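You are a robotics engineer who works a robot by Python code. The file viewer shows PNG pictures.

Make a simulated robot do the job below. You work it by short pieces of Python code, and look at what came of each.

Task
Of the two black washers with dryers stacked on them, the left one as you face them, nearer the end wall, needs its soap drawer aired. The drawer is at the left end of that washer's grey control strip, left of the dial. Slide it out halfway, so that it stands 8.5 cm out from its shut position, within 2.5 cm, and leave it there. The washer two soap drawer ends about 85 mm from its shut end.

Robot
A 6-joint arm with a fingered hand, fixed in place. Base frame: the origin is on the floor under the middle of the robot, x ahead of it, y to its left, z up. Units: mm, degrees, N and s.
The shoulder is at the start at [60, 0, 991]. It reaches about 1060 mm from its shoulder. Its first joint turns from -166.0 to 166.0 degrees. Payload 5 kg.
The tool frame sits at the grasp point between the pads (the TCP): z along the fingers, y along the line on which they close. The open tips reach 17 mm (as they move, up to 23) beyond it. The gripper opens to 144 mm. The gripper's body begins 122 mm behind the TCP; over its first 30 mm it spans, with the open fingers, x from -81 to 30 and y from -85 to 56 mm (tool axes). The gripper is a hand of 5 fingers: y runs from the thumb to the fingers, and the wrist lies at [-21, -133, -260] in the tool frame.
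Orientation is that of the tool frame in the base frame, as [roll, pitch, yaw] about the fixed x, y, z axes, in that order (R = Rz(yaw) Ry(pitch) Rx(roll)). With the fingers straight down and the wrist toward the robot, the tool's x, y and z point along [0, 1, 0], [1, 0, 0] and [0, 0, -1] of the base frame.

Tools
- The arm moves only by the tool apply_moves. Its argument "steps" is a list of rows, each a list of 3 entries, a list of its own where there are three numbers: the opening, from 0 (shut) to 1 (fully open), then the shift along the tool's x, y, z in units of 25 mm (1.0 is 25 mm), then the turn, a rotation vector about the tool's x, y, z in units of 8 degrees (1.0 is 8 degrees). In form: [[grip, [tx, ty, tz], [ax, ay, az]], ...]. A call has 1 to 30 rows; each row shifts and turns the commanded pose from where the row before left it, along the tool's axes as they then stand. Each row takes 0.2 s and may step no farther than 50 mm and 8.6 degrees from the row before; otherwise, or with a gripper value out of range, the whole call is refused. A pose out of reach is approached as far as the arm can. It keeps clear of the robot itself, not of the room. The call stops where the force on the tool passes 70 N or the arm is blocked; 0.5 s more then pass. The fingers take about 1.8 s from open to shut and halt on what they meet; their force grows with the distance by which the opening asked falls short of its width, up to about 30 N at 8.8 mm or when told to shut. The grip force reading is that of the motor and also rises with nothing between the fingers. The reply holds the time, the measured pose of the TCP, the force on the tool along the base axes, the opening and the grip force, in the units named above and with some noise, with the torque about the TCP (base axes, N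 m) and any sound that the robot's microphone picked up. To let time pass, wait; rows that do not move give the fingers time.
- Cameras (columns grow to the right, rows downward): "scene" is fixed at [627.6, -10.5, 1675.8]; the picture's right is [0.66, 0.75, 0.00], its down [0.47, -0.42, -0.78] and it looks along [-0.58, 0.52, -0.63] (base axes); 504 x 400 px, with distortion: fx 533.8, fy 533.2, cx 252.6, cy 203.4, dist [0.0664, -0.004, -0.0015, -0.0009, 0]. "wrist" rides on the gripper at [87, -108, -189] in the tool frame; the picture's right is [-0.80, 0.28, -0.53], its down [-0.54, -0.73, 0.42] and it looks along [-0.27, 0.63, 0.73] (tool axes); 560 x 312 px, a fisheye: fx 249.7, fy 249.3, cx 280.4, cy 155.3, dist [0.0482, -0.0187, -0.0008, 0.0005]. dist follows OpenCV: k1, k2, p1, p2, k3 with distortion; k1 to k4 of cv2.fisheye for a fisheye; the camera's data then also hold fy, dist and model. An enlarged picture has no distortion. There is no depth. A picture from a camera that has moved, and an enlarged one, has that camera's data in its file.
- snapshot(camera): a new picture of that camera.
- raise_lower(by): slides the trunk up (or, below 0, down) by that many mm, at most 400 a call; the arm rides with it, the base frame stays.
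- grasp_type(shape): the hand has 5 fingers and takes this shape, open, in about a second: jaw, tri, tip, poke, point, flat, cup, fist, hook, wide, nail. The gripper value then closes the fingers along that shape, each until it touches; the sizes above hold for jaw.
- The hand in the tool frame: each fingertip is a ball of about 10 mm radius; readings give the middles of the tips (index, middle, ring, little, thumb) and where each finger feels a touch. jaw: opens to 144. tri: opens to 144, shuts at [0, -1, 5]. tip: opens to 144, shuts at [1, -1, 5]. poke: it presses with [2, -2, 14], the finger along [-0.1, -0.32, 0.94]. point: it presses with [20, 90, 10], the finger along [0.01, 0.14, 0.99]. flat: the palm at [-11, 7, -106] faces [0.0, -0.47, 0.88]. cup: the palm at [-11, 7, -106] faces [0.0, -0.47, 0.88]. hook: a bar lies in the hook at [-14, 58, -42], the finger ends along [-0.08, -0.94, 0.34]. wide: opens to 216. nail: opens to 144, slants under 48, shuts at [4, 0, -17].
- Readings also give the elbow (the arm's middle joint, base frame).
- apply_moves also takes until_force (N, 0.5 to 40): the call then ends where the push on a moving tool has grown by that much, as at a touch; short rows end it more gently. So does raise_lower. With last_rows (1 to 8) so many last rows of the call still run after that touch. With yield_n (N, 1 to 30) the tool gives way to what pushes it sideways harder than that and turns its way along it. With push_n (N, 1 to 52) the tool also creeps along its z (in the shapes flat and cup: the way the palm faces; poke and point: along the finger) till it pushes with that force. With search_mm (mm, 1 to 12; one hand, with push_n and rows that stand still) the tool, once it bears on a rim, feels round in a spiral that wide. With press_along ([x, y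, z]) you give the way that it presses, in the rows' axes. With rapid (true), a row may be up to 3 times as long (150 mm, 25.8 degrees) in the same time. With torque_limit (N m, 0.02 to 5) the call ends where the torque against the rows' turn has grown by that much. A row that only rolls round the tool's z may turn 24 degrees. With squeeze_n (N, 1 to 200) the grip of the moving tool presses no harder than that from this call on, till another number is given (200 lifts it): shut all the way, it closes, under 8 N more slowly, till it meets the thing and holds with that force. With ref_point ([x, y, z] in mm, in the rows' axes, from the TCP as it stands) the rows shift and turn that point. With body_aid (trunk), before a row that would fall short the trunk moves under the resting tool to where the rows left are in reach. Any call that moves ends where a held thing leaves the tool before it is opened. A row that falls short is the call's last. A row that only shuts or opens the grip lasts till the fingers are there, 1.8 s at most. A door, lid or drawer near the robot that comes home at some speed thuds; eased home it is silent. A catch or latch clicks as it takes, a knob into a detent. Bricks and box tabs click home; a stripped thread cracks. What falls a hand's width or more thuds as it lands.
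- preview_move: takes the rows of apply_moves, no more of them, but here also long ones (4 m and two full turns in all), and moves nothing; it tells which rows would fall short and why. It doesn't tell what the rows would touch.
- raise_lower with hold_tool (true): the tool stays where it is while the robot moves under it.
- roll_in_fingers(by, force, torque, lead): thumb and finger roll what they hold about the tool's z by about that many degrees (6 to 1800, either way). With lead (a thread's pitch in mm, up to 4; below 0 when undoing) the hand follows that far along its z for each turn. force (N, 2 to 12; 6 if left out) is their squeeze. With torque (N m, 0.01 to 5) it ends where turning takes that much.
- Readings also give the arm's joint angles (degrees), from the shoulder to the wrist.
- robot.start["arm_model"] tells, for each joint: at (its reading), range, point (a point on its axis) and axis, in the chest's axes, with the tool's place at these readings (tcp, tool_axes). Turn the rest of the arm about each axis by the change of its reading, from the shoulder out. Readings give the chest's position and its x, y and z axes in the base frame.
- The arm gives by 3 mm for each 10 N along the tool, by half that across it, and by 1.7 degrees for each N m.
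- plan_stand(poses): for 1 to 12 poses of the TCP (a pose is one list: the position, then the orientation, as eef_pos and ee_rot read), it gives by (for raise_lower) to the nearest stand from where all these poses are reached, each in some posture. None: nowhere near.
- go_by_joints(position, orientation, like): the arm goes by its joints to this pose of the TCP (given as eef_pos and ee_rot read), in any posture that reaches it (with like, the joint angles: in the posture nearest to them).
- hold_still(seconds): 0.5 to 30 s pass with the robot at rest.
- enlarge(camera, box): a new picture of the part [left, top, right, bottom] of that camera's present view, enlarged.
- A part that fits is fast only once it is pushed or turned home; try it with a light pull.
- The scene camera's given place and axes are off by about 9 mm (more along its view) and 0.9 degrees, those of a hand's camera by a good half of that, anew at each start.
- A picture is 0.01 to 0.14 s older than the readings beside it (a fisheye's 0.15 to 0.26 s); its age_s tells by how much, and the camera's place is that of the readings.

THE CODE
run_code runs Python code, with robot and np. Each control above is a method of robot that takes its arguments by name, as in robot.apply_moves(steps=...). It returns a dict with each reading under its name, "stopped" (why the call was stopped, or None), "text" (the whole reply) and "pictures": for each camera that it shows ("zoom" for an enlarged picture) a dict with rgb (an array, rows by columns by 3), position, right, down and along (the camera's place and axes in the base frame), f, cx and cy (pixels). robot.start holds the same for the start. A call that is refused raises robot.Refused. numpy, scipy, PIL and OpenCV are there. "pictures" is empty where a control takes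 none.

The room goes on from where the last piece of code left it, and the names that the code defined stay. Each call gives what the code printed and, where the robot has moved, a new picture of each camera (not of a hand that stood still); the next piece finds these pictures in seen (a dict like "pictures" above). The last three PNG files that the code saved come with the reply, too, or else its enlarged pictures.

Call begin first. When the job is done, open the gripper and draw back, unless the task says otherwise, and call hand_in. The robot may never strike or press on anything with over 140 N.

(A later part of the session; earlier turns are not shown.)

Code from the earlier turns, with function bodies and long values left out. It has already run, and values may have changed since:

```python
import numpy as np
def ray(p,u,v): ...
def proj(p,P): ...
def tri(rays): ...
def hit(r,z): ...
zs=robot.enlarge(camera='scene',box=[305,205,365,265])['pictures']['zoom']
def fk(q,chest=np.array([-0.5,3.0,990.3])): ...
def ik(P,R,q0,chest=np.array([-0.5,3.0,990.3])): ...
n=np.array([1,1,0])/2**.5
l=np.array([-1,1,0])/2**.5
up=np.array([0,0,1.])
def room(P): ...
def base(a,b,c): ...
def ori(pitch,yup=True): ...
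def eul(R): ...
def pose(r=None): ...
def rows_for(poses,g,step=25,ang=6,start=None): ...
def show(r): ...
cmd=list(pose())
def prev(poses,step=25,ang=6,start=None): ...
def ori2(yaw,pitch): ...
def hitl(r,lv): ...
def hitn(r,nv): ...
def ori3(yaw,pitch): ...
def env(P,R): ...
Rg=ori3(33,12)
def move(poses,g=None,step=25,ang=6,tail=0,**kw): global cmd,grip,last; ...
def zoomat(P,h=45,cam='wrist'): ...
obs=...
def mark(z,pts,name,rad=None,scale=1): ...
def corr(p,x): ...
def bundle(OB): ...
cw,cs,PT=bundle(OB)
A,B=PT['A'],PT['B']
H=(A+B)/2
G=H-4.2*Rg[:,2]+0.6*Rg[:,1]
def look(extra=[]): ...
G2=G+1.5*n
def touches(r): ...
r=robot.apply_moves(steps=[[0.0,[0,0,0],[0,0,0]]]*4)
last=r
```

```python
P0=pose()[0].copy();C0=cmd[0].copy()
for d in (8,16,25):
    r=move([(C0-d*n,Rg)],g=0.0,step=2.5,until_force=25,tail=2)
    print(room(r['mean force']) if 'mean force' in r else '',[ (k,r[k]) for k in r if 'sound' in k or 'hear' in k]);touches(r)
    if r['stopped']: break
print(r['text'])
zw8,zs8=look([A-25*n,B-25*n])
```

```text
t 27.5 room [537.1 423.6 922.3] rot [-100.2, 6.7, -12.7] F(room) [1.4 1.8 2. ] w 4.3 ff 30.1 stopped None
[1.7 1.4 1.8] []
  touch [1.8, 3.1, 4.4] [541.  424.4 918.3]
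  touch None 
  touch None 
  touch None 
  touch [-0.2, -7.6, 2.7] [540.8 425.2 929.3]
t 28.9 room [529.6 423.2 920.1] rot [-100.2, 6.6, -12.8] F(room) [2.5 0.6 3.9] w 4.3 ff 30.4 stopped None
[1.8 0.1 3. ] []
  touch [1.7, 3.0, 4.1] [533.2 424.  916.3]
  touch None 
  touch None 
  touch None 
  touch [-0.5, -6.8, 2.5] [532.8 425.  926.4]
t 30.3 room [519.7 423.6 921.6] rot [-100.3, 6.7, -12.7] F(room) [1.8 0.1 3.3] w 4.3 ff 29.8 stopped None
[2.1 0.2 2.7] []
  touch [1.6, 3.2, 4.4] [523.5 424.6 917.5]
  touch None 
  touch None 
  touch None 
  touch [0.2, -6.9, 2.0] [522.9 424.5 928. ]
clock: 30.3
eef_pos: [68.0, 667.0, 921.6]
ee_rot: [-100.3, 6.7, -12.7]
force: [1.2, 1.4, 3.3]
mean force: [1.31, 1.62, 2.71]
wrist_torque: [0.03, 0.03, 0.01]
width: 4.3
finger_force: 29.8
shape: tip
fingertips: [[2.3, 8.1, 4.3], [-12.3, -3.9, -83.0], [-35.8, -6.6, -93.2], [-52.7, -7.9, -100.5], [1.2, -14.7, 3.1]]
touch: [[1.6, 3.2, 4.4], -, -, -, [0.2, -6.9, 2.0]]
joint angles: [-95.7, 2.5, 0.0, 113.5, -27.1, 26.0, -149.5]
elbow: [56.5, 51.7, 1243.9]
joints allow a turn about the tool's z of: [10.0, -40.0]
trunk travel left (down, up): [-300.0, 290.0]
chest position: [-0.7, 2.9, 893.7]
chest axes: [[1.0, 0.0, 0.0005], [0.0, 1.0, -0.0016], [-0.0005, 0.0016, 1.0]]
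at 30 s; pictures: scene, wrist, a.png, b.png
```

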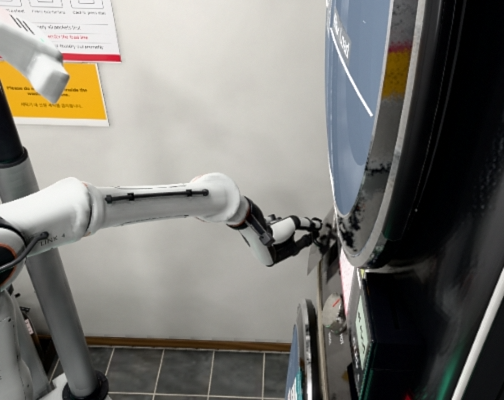

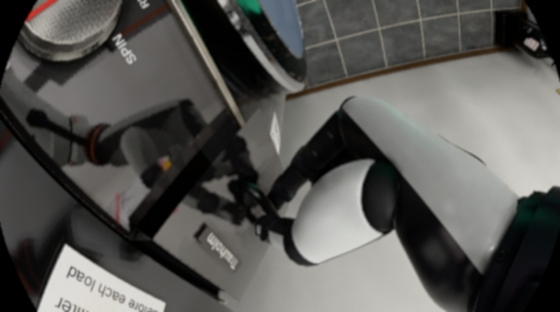

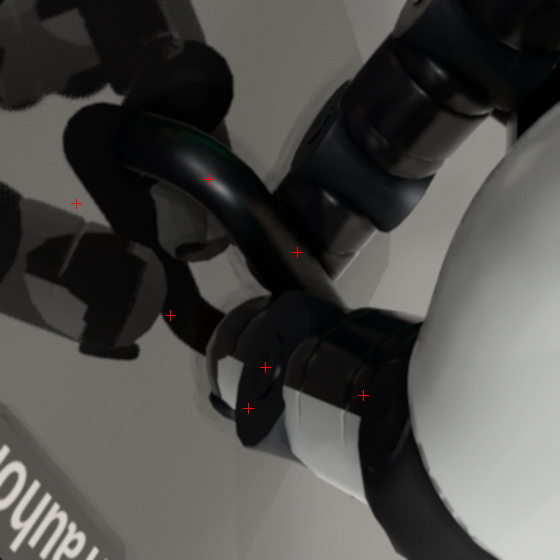

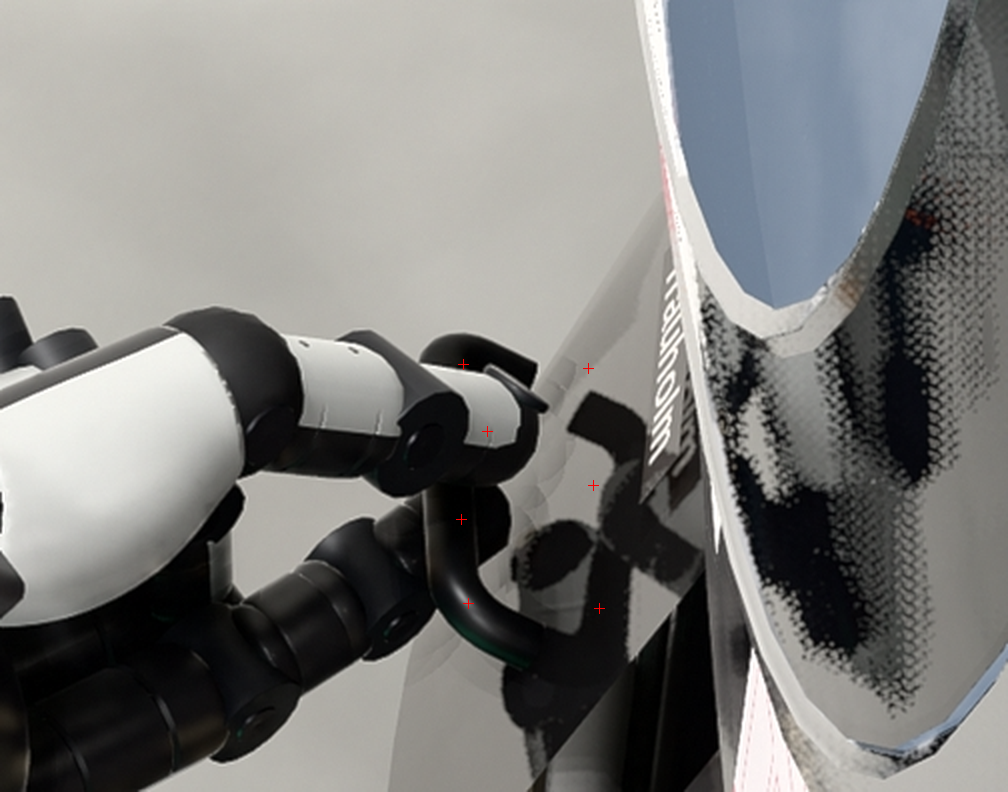

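```python
prev([(C0-85*n+1.5*up,Rg)],step=5)
for d in (45,65,85):
    r=move([(C0-d*n+1.5*up,Rg)],g=0.0,step=3.5,until_force=15,tail=2)
    print(room(r['mean force']) if 'mean force' in r else '',r['joint angles']);touches(r)
    if r['stopped'] or any('out of reach' in k for k in r): break
print(r['text'],room(pose()[0]-P0))
zw9,zs9=look([A-85*n,B-85*n])
```

```text
13 rows: every row is in reach
fingertips at the last pose, as now bent (base frame): [[27.0, 627.0, 914.0], [-2.0, 547.0, 943.0], [-27.0, 543.0, 949.0], [-44.0, 540.0, 953.0], [28.0, 629.0, 937.0]]
t 32.3 room [499.8 422.8 921.6] rot [-100.4, 6.7, -12.8] F(room) [-0.2  1.2 -3.4] w 4.4 ff 29.8 stopped None
[ 1.1  0.7 -2.7] [-97.7, 0.6, 0.0, 115.4, -30.2, 26.9, -145.7]
  touch [2.0, 3.7, 4.8] [504.  423.8 916.9]
  touch None 
  touch None 
  touch None 
  touch [0.6, -6.0, 2.4] [503.4 423.6 927. ]
t 34.1 room [478.2 422.8 923.4] rot [-100.2, 6.6, -12.6] F(room) [ 2.5  2.8 -1.2] w 4.2 ff 29.3 stopped None
[ 1.9  2.7 -1.2] [-99.9, -1.3, 0.0, 117.6, -33.8, 27.5, -141.1]
  touch [1.7, 4.2, 5.0] [482.3 424.1 918.2]
  touch None 
  touch None 
  touch None 
  touch [-0.1, -6.0, 2.7] [481.6 424.3 928.8]
t 35.9 room [459.9 423.1 923.4] rot [-100.2, 6.6, -12.7] F(room) [ 1.8 -0.6 -1.3] w 4.2 ff 29.6 stopped None
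[ 2.1  0.6 -1.5] [-102.2, -3.0, 0.0, 119.4, -37.3, 28.7, -136.6]
  touch [2.5, 3.9, 5.2] [464.7 423.9 918.4]
  touch None 
  touch None 
  touch None 
  touch [0.0, -5.9, 1.9] [462.7 424.2 928.8]
clock: 35.9
eef_pos: [26.0, 624.4, 923.4]
ee_rot: [-100.2, 6.6, -12.7]
force: [1.7, 0.8, -1.3]
mean force: [1.03, 1.9, -1.46]
wrist_torque: [-0.07, 0.05, -0.03]
width: 4.2
finger_force: 29.6
shape: tip
fingertips: [[2.9, 9.5, 5.3], [-12.3, -3.9, -83.0], [-35.8, -6.6, -93.2], [-52.7, -7.9, -100.5], [1.8, -14.0, 2.8]]
touch: [[2.5, 3.9, 5.2], -, -, -, [0.0, -5.9, 1.9]]
joint angles: [-102.2, -3.0, 0.0, 119.4, -37.3, 28.7, -136.6]
elbow: [56.5, 18.9, 1250.3]
joints allow a turn about the tool's z of: [10.0, -10.0]
trunk travel left (down, up): [-300.0, 290.0]
chest position: [-0.8, 2.9, 893.6]
chest axes: [[1.0, 0.0, 0.0005], [0.0, 1.0, -0.0017], [-0.0005, 0.0017, 1.0]] [-86.1  -0.3   0.9]
at 36 s; pictures: scene, wrist, a.png, b.png
```

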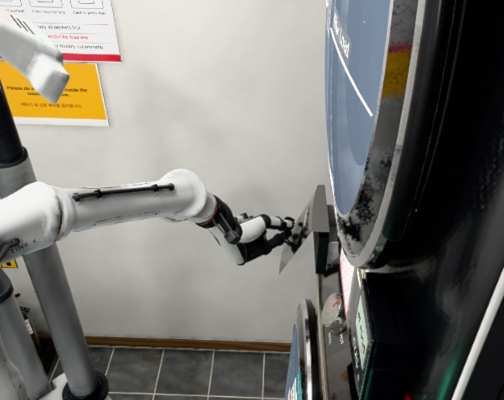

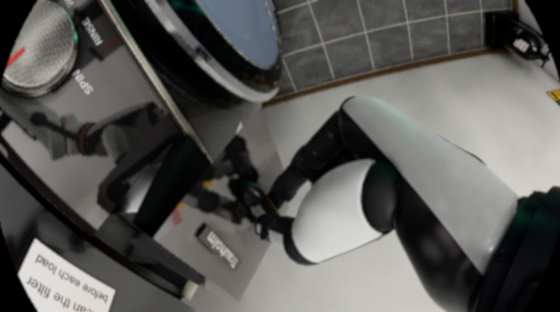

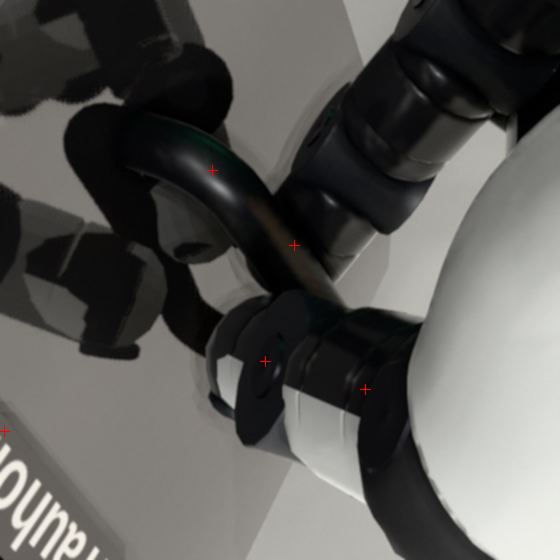

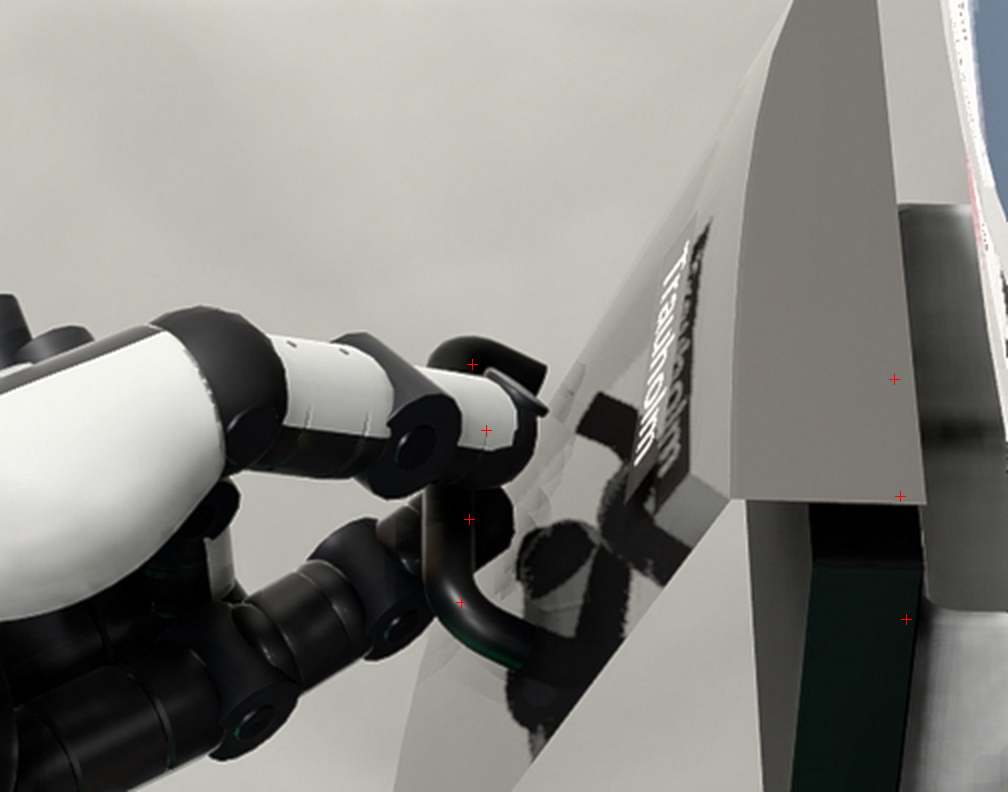

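```python
Pc=cmd[0].copy()
Pret=Pc-70*Rg[:,2]-25*l
prev([(Pc-25*Rg[:,2],Rg),(Pret,Rg)],step=8)
r=robot.apply_moves(steps=[[0.14,[0,0,0],[0,0,0]]]*3);last=r;grip=0.14;show(r);print(r['fingertips'],r.get('touch'))
r=move([(Pc-25*Rg[:,2],Rg)],step=4,until_force=4,tail=1);print(r.get('touch'))
if not r['stopped']:
    r=move([(Pret,Rg)],step=10,tail=2)
print(r['text'])
zw10,zs10=look([A-85*n,B-85*n])
```

```text
12 rows: every row is in reach
fingertips at the last pose, as now bent (base frame): [[31.0, 542.0, 925.0], [2.0, 463.0, 954.0], [-23.0, 458.0, 961.0], [-40.0, 455.0, 965.0], [32.0, 544.0, 948.0]]
t 37.8 room [458.7 423.2 923. ] rot [-100.3, 6.6, -12.8] F(room) [-1.6 -1.1 -0.5] w 20.9 ff 0.0 stopped None
[[-0.1, 21.2, 5.9], [-13.0, -6.4, -67.1], [-35.1, -9.3, -78.1], [-52.0, -10.8, -87.4], [0.1, -21.7, 4.6]] [[4.3, 24.2, 19.0], None, None, None, None]
t 39.6 room [438.3 411.2 926.9] rot [-100.2, 6.6, -12.7] F(room) [0.3 0.  0.6] w 23.4 ff 0.0 stopped None
None
t 41.5 room [402.  359.  934.9] rot [-100.2, 6.6, -12.7] F(room) [ 0.8 -0.7  1.3] w 23.4 ff 0.1 stopped None
clock: 41.5
eef_pos: [30.4, 538.1, 934.9]
ee_rot: [-100.2, 6.6, -12.7]
force: [1.1, 0.1, 1.3]
mean force: [0.23, -0.32, -0.68]
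wrist_torque: [0.01, 0.01, -0.03]
width: 23.4
finger_force: 0.1
shape: tip
fingertips: [[1.1, 19.1, 4.4], [-11.4, -4.8, -67.6], [-35.1, -9.3, -78.1], [-52.0, -10.8, -87.4], [0.1, -21.7, 4.6]]
joint angles: [-104.7, -17.8, 0.0, 131.6, -38.5, 32.5, -136.5]
elbow: [77.3, -69.3, 1240.7]
joints allow a turn about the tool's z of: [10.0, 0.0]
trunk travel left (down, up): [-300.0, 290.0]
chest position: [-0.8, 1.7, 893.7]
chest axes: [[1.0, 0.0, 0.0006], [0.0, 1.0, -0.0011], [-0.0006, 0.0011, 1.0]]
at 42 s; pictures: scene, wrist, a.png, b.png
```

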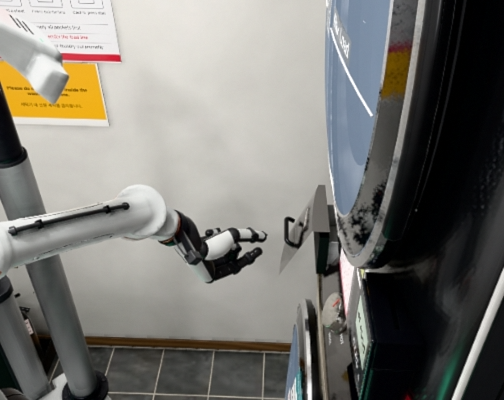

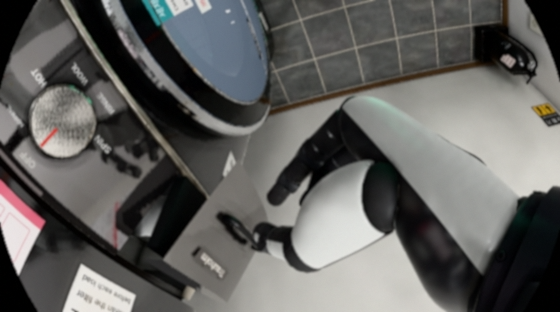

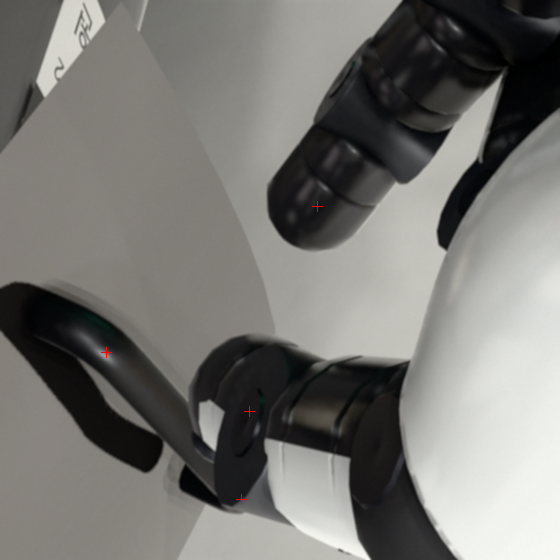

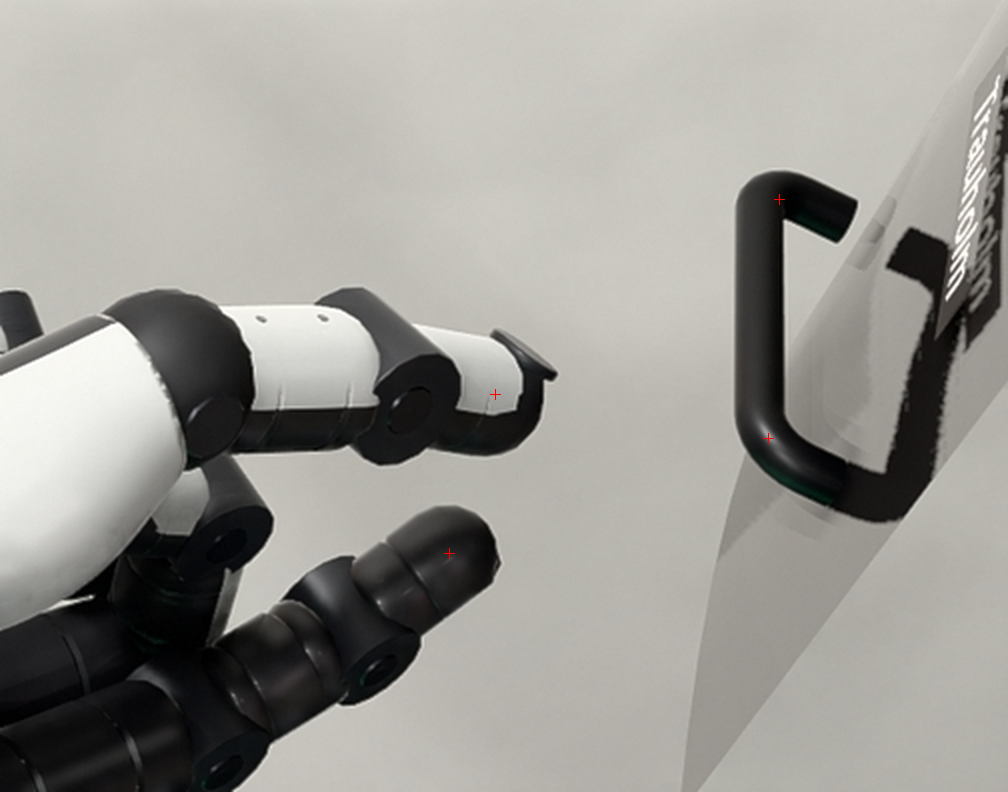

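```python
Pf=cmd[0]-45*l-5*n+25*up
prev([(Pf,Rg)],step=10)
r=move([(Pf,Rg)],step=10,until_force=5)
r=move([(Pf,Rg)],g=1.0,tail=2)
r=robot.hold_still(seconds=4);last=r;print(r['text'])
_,zf=zoomat(H-45*n,45,'scene');mark(corr(zf,cs),[A,B,A-85*n,B-85*n],'a.png',None,2)
Wf,zwf=zoomat(H-85*n,45);mark(corr(zwf,cw),[A-85*n,B-85*n],'b.png',None)
for d in (60,85,110):print(d,proj(corr(zf,cs),[A-d*n,B-d*n])*2)
```

```text
6 rows: every row is in reach
fingertips at the last pose, as now bent (base frame): [[56.0, 505.0, 939.0], [33.0, 442.0, 978.0], [10.0, 436.0, 987.0], [-8.0, 431.0, 992.0], [61.0, 510.0, 980.0]]
t 44.2 room [395.6 313.9 958.9] rot [-100.2, 6.6, -12.7] F(room) [ 0.8  0.3 -0.6] w 23.4 ff 0.1 stopped None
t 46.3 room [395.6 314.  958.9] rot [-100.2, 6.6, -12.5] F(room) [ 0.1 -0.3  0.5] w 142.3 ff 0.1 stopped None
clock: 50.3
eef_pos: [57.7, 501.8, 959.0]
ee_rot: [-100.2, 6.6, -12.7]
force: [0.1, -0.9, -0.4]
mean force: [-0.3, 0.19, 0.1]
wrist_torque: [0.01, 0.01, -0.01]
width: 142.3
finger_force: 0.0
shape: tip
fingertips: [[0.6, 80.7, 3.9], [-13.3, -5.3, -68.0], [-35.1, -9.3, -78.1], [-52.0, -10.8, -87.4], [0.2, -83.3, 2.8]]
joint angles: [-101.0, -26.4, 0.0, 134.5, -31.3, 36.7, -148.7]
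elbow: [86.3, -120.3, 1228.9]
trunk travel left (down, up): [-300.0, 290.0]
chest position: [-0.7, 1.6, 893.7]
chest axes: [[1.0, 0.0, 0.0005], [0.0, 1.0, -0.001], [-0.0005, 0.001, 1.0]]
60 [[437.  365.3]
 [433.8 556.3]]
85 [[337.6 361.7]
 [329.3 552.4]]
110 [[238.4 358.2]
 [225.  548.5]]
at 50 s; pictures: scene, wrist, a.png, b.png
```

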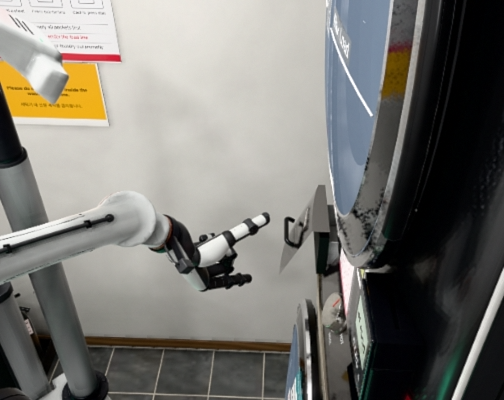

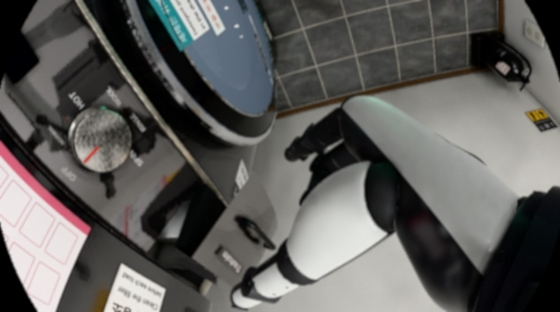

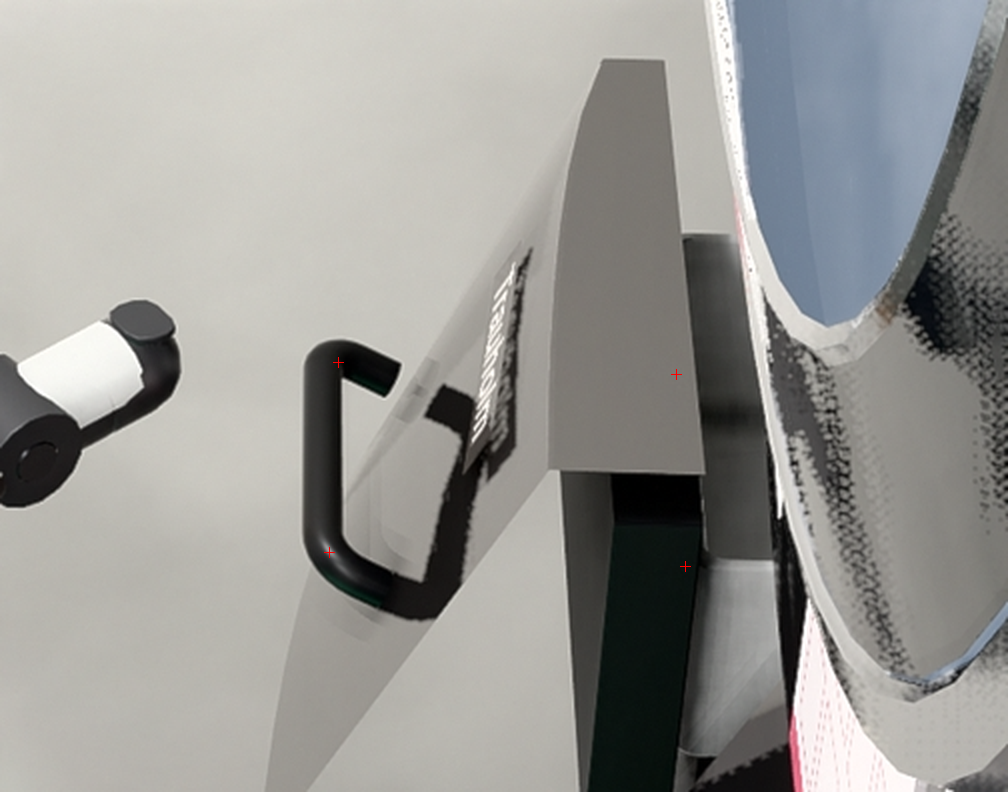

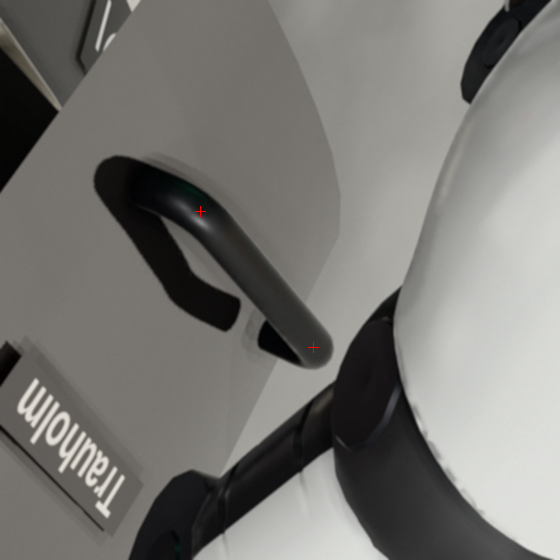

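Request:
hand_in()

```text
Handed in.
```

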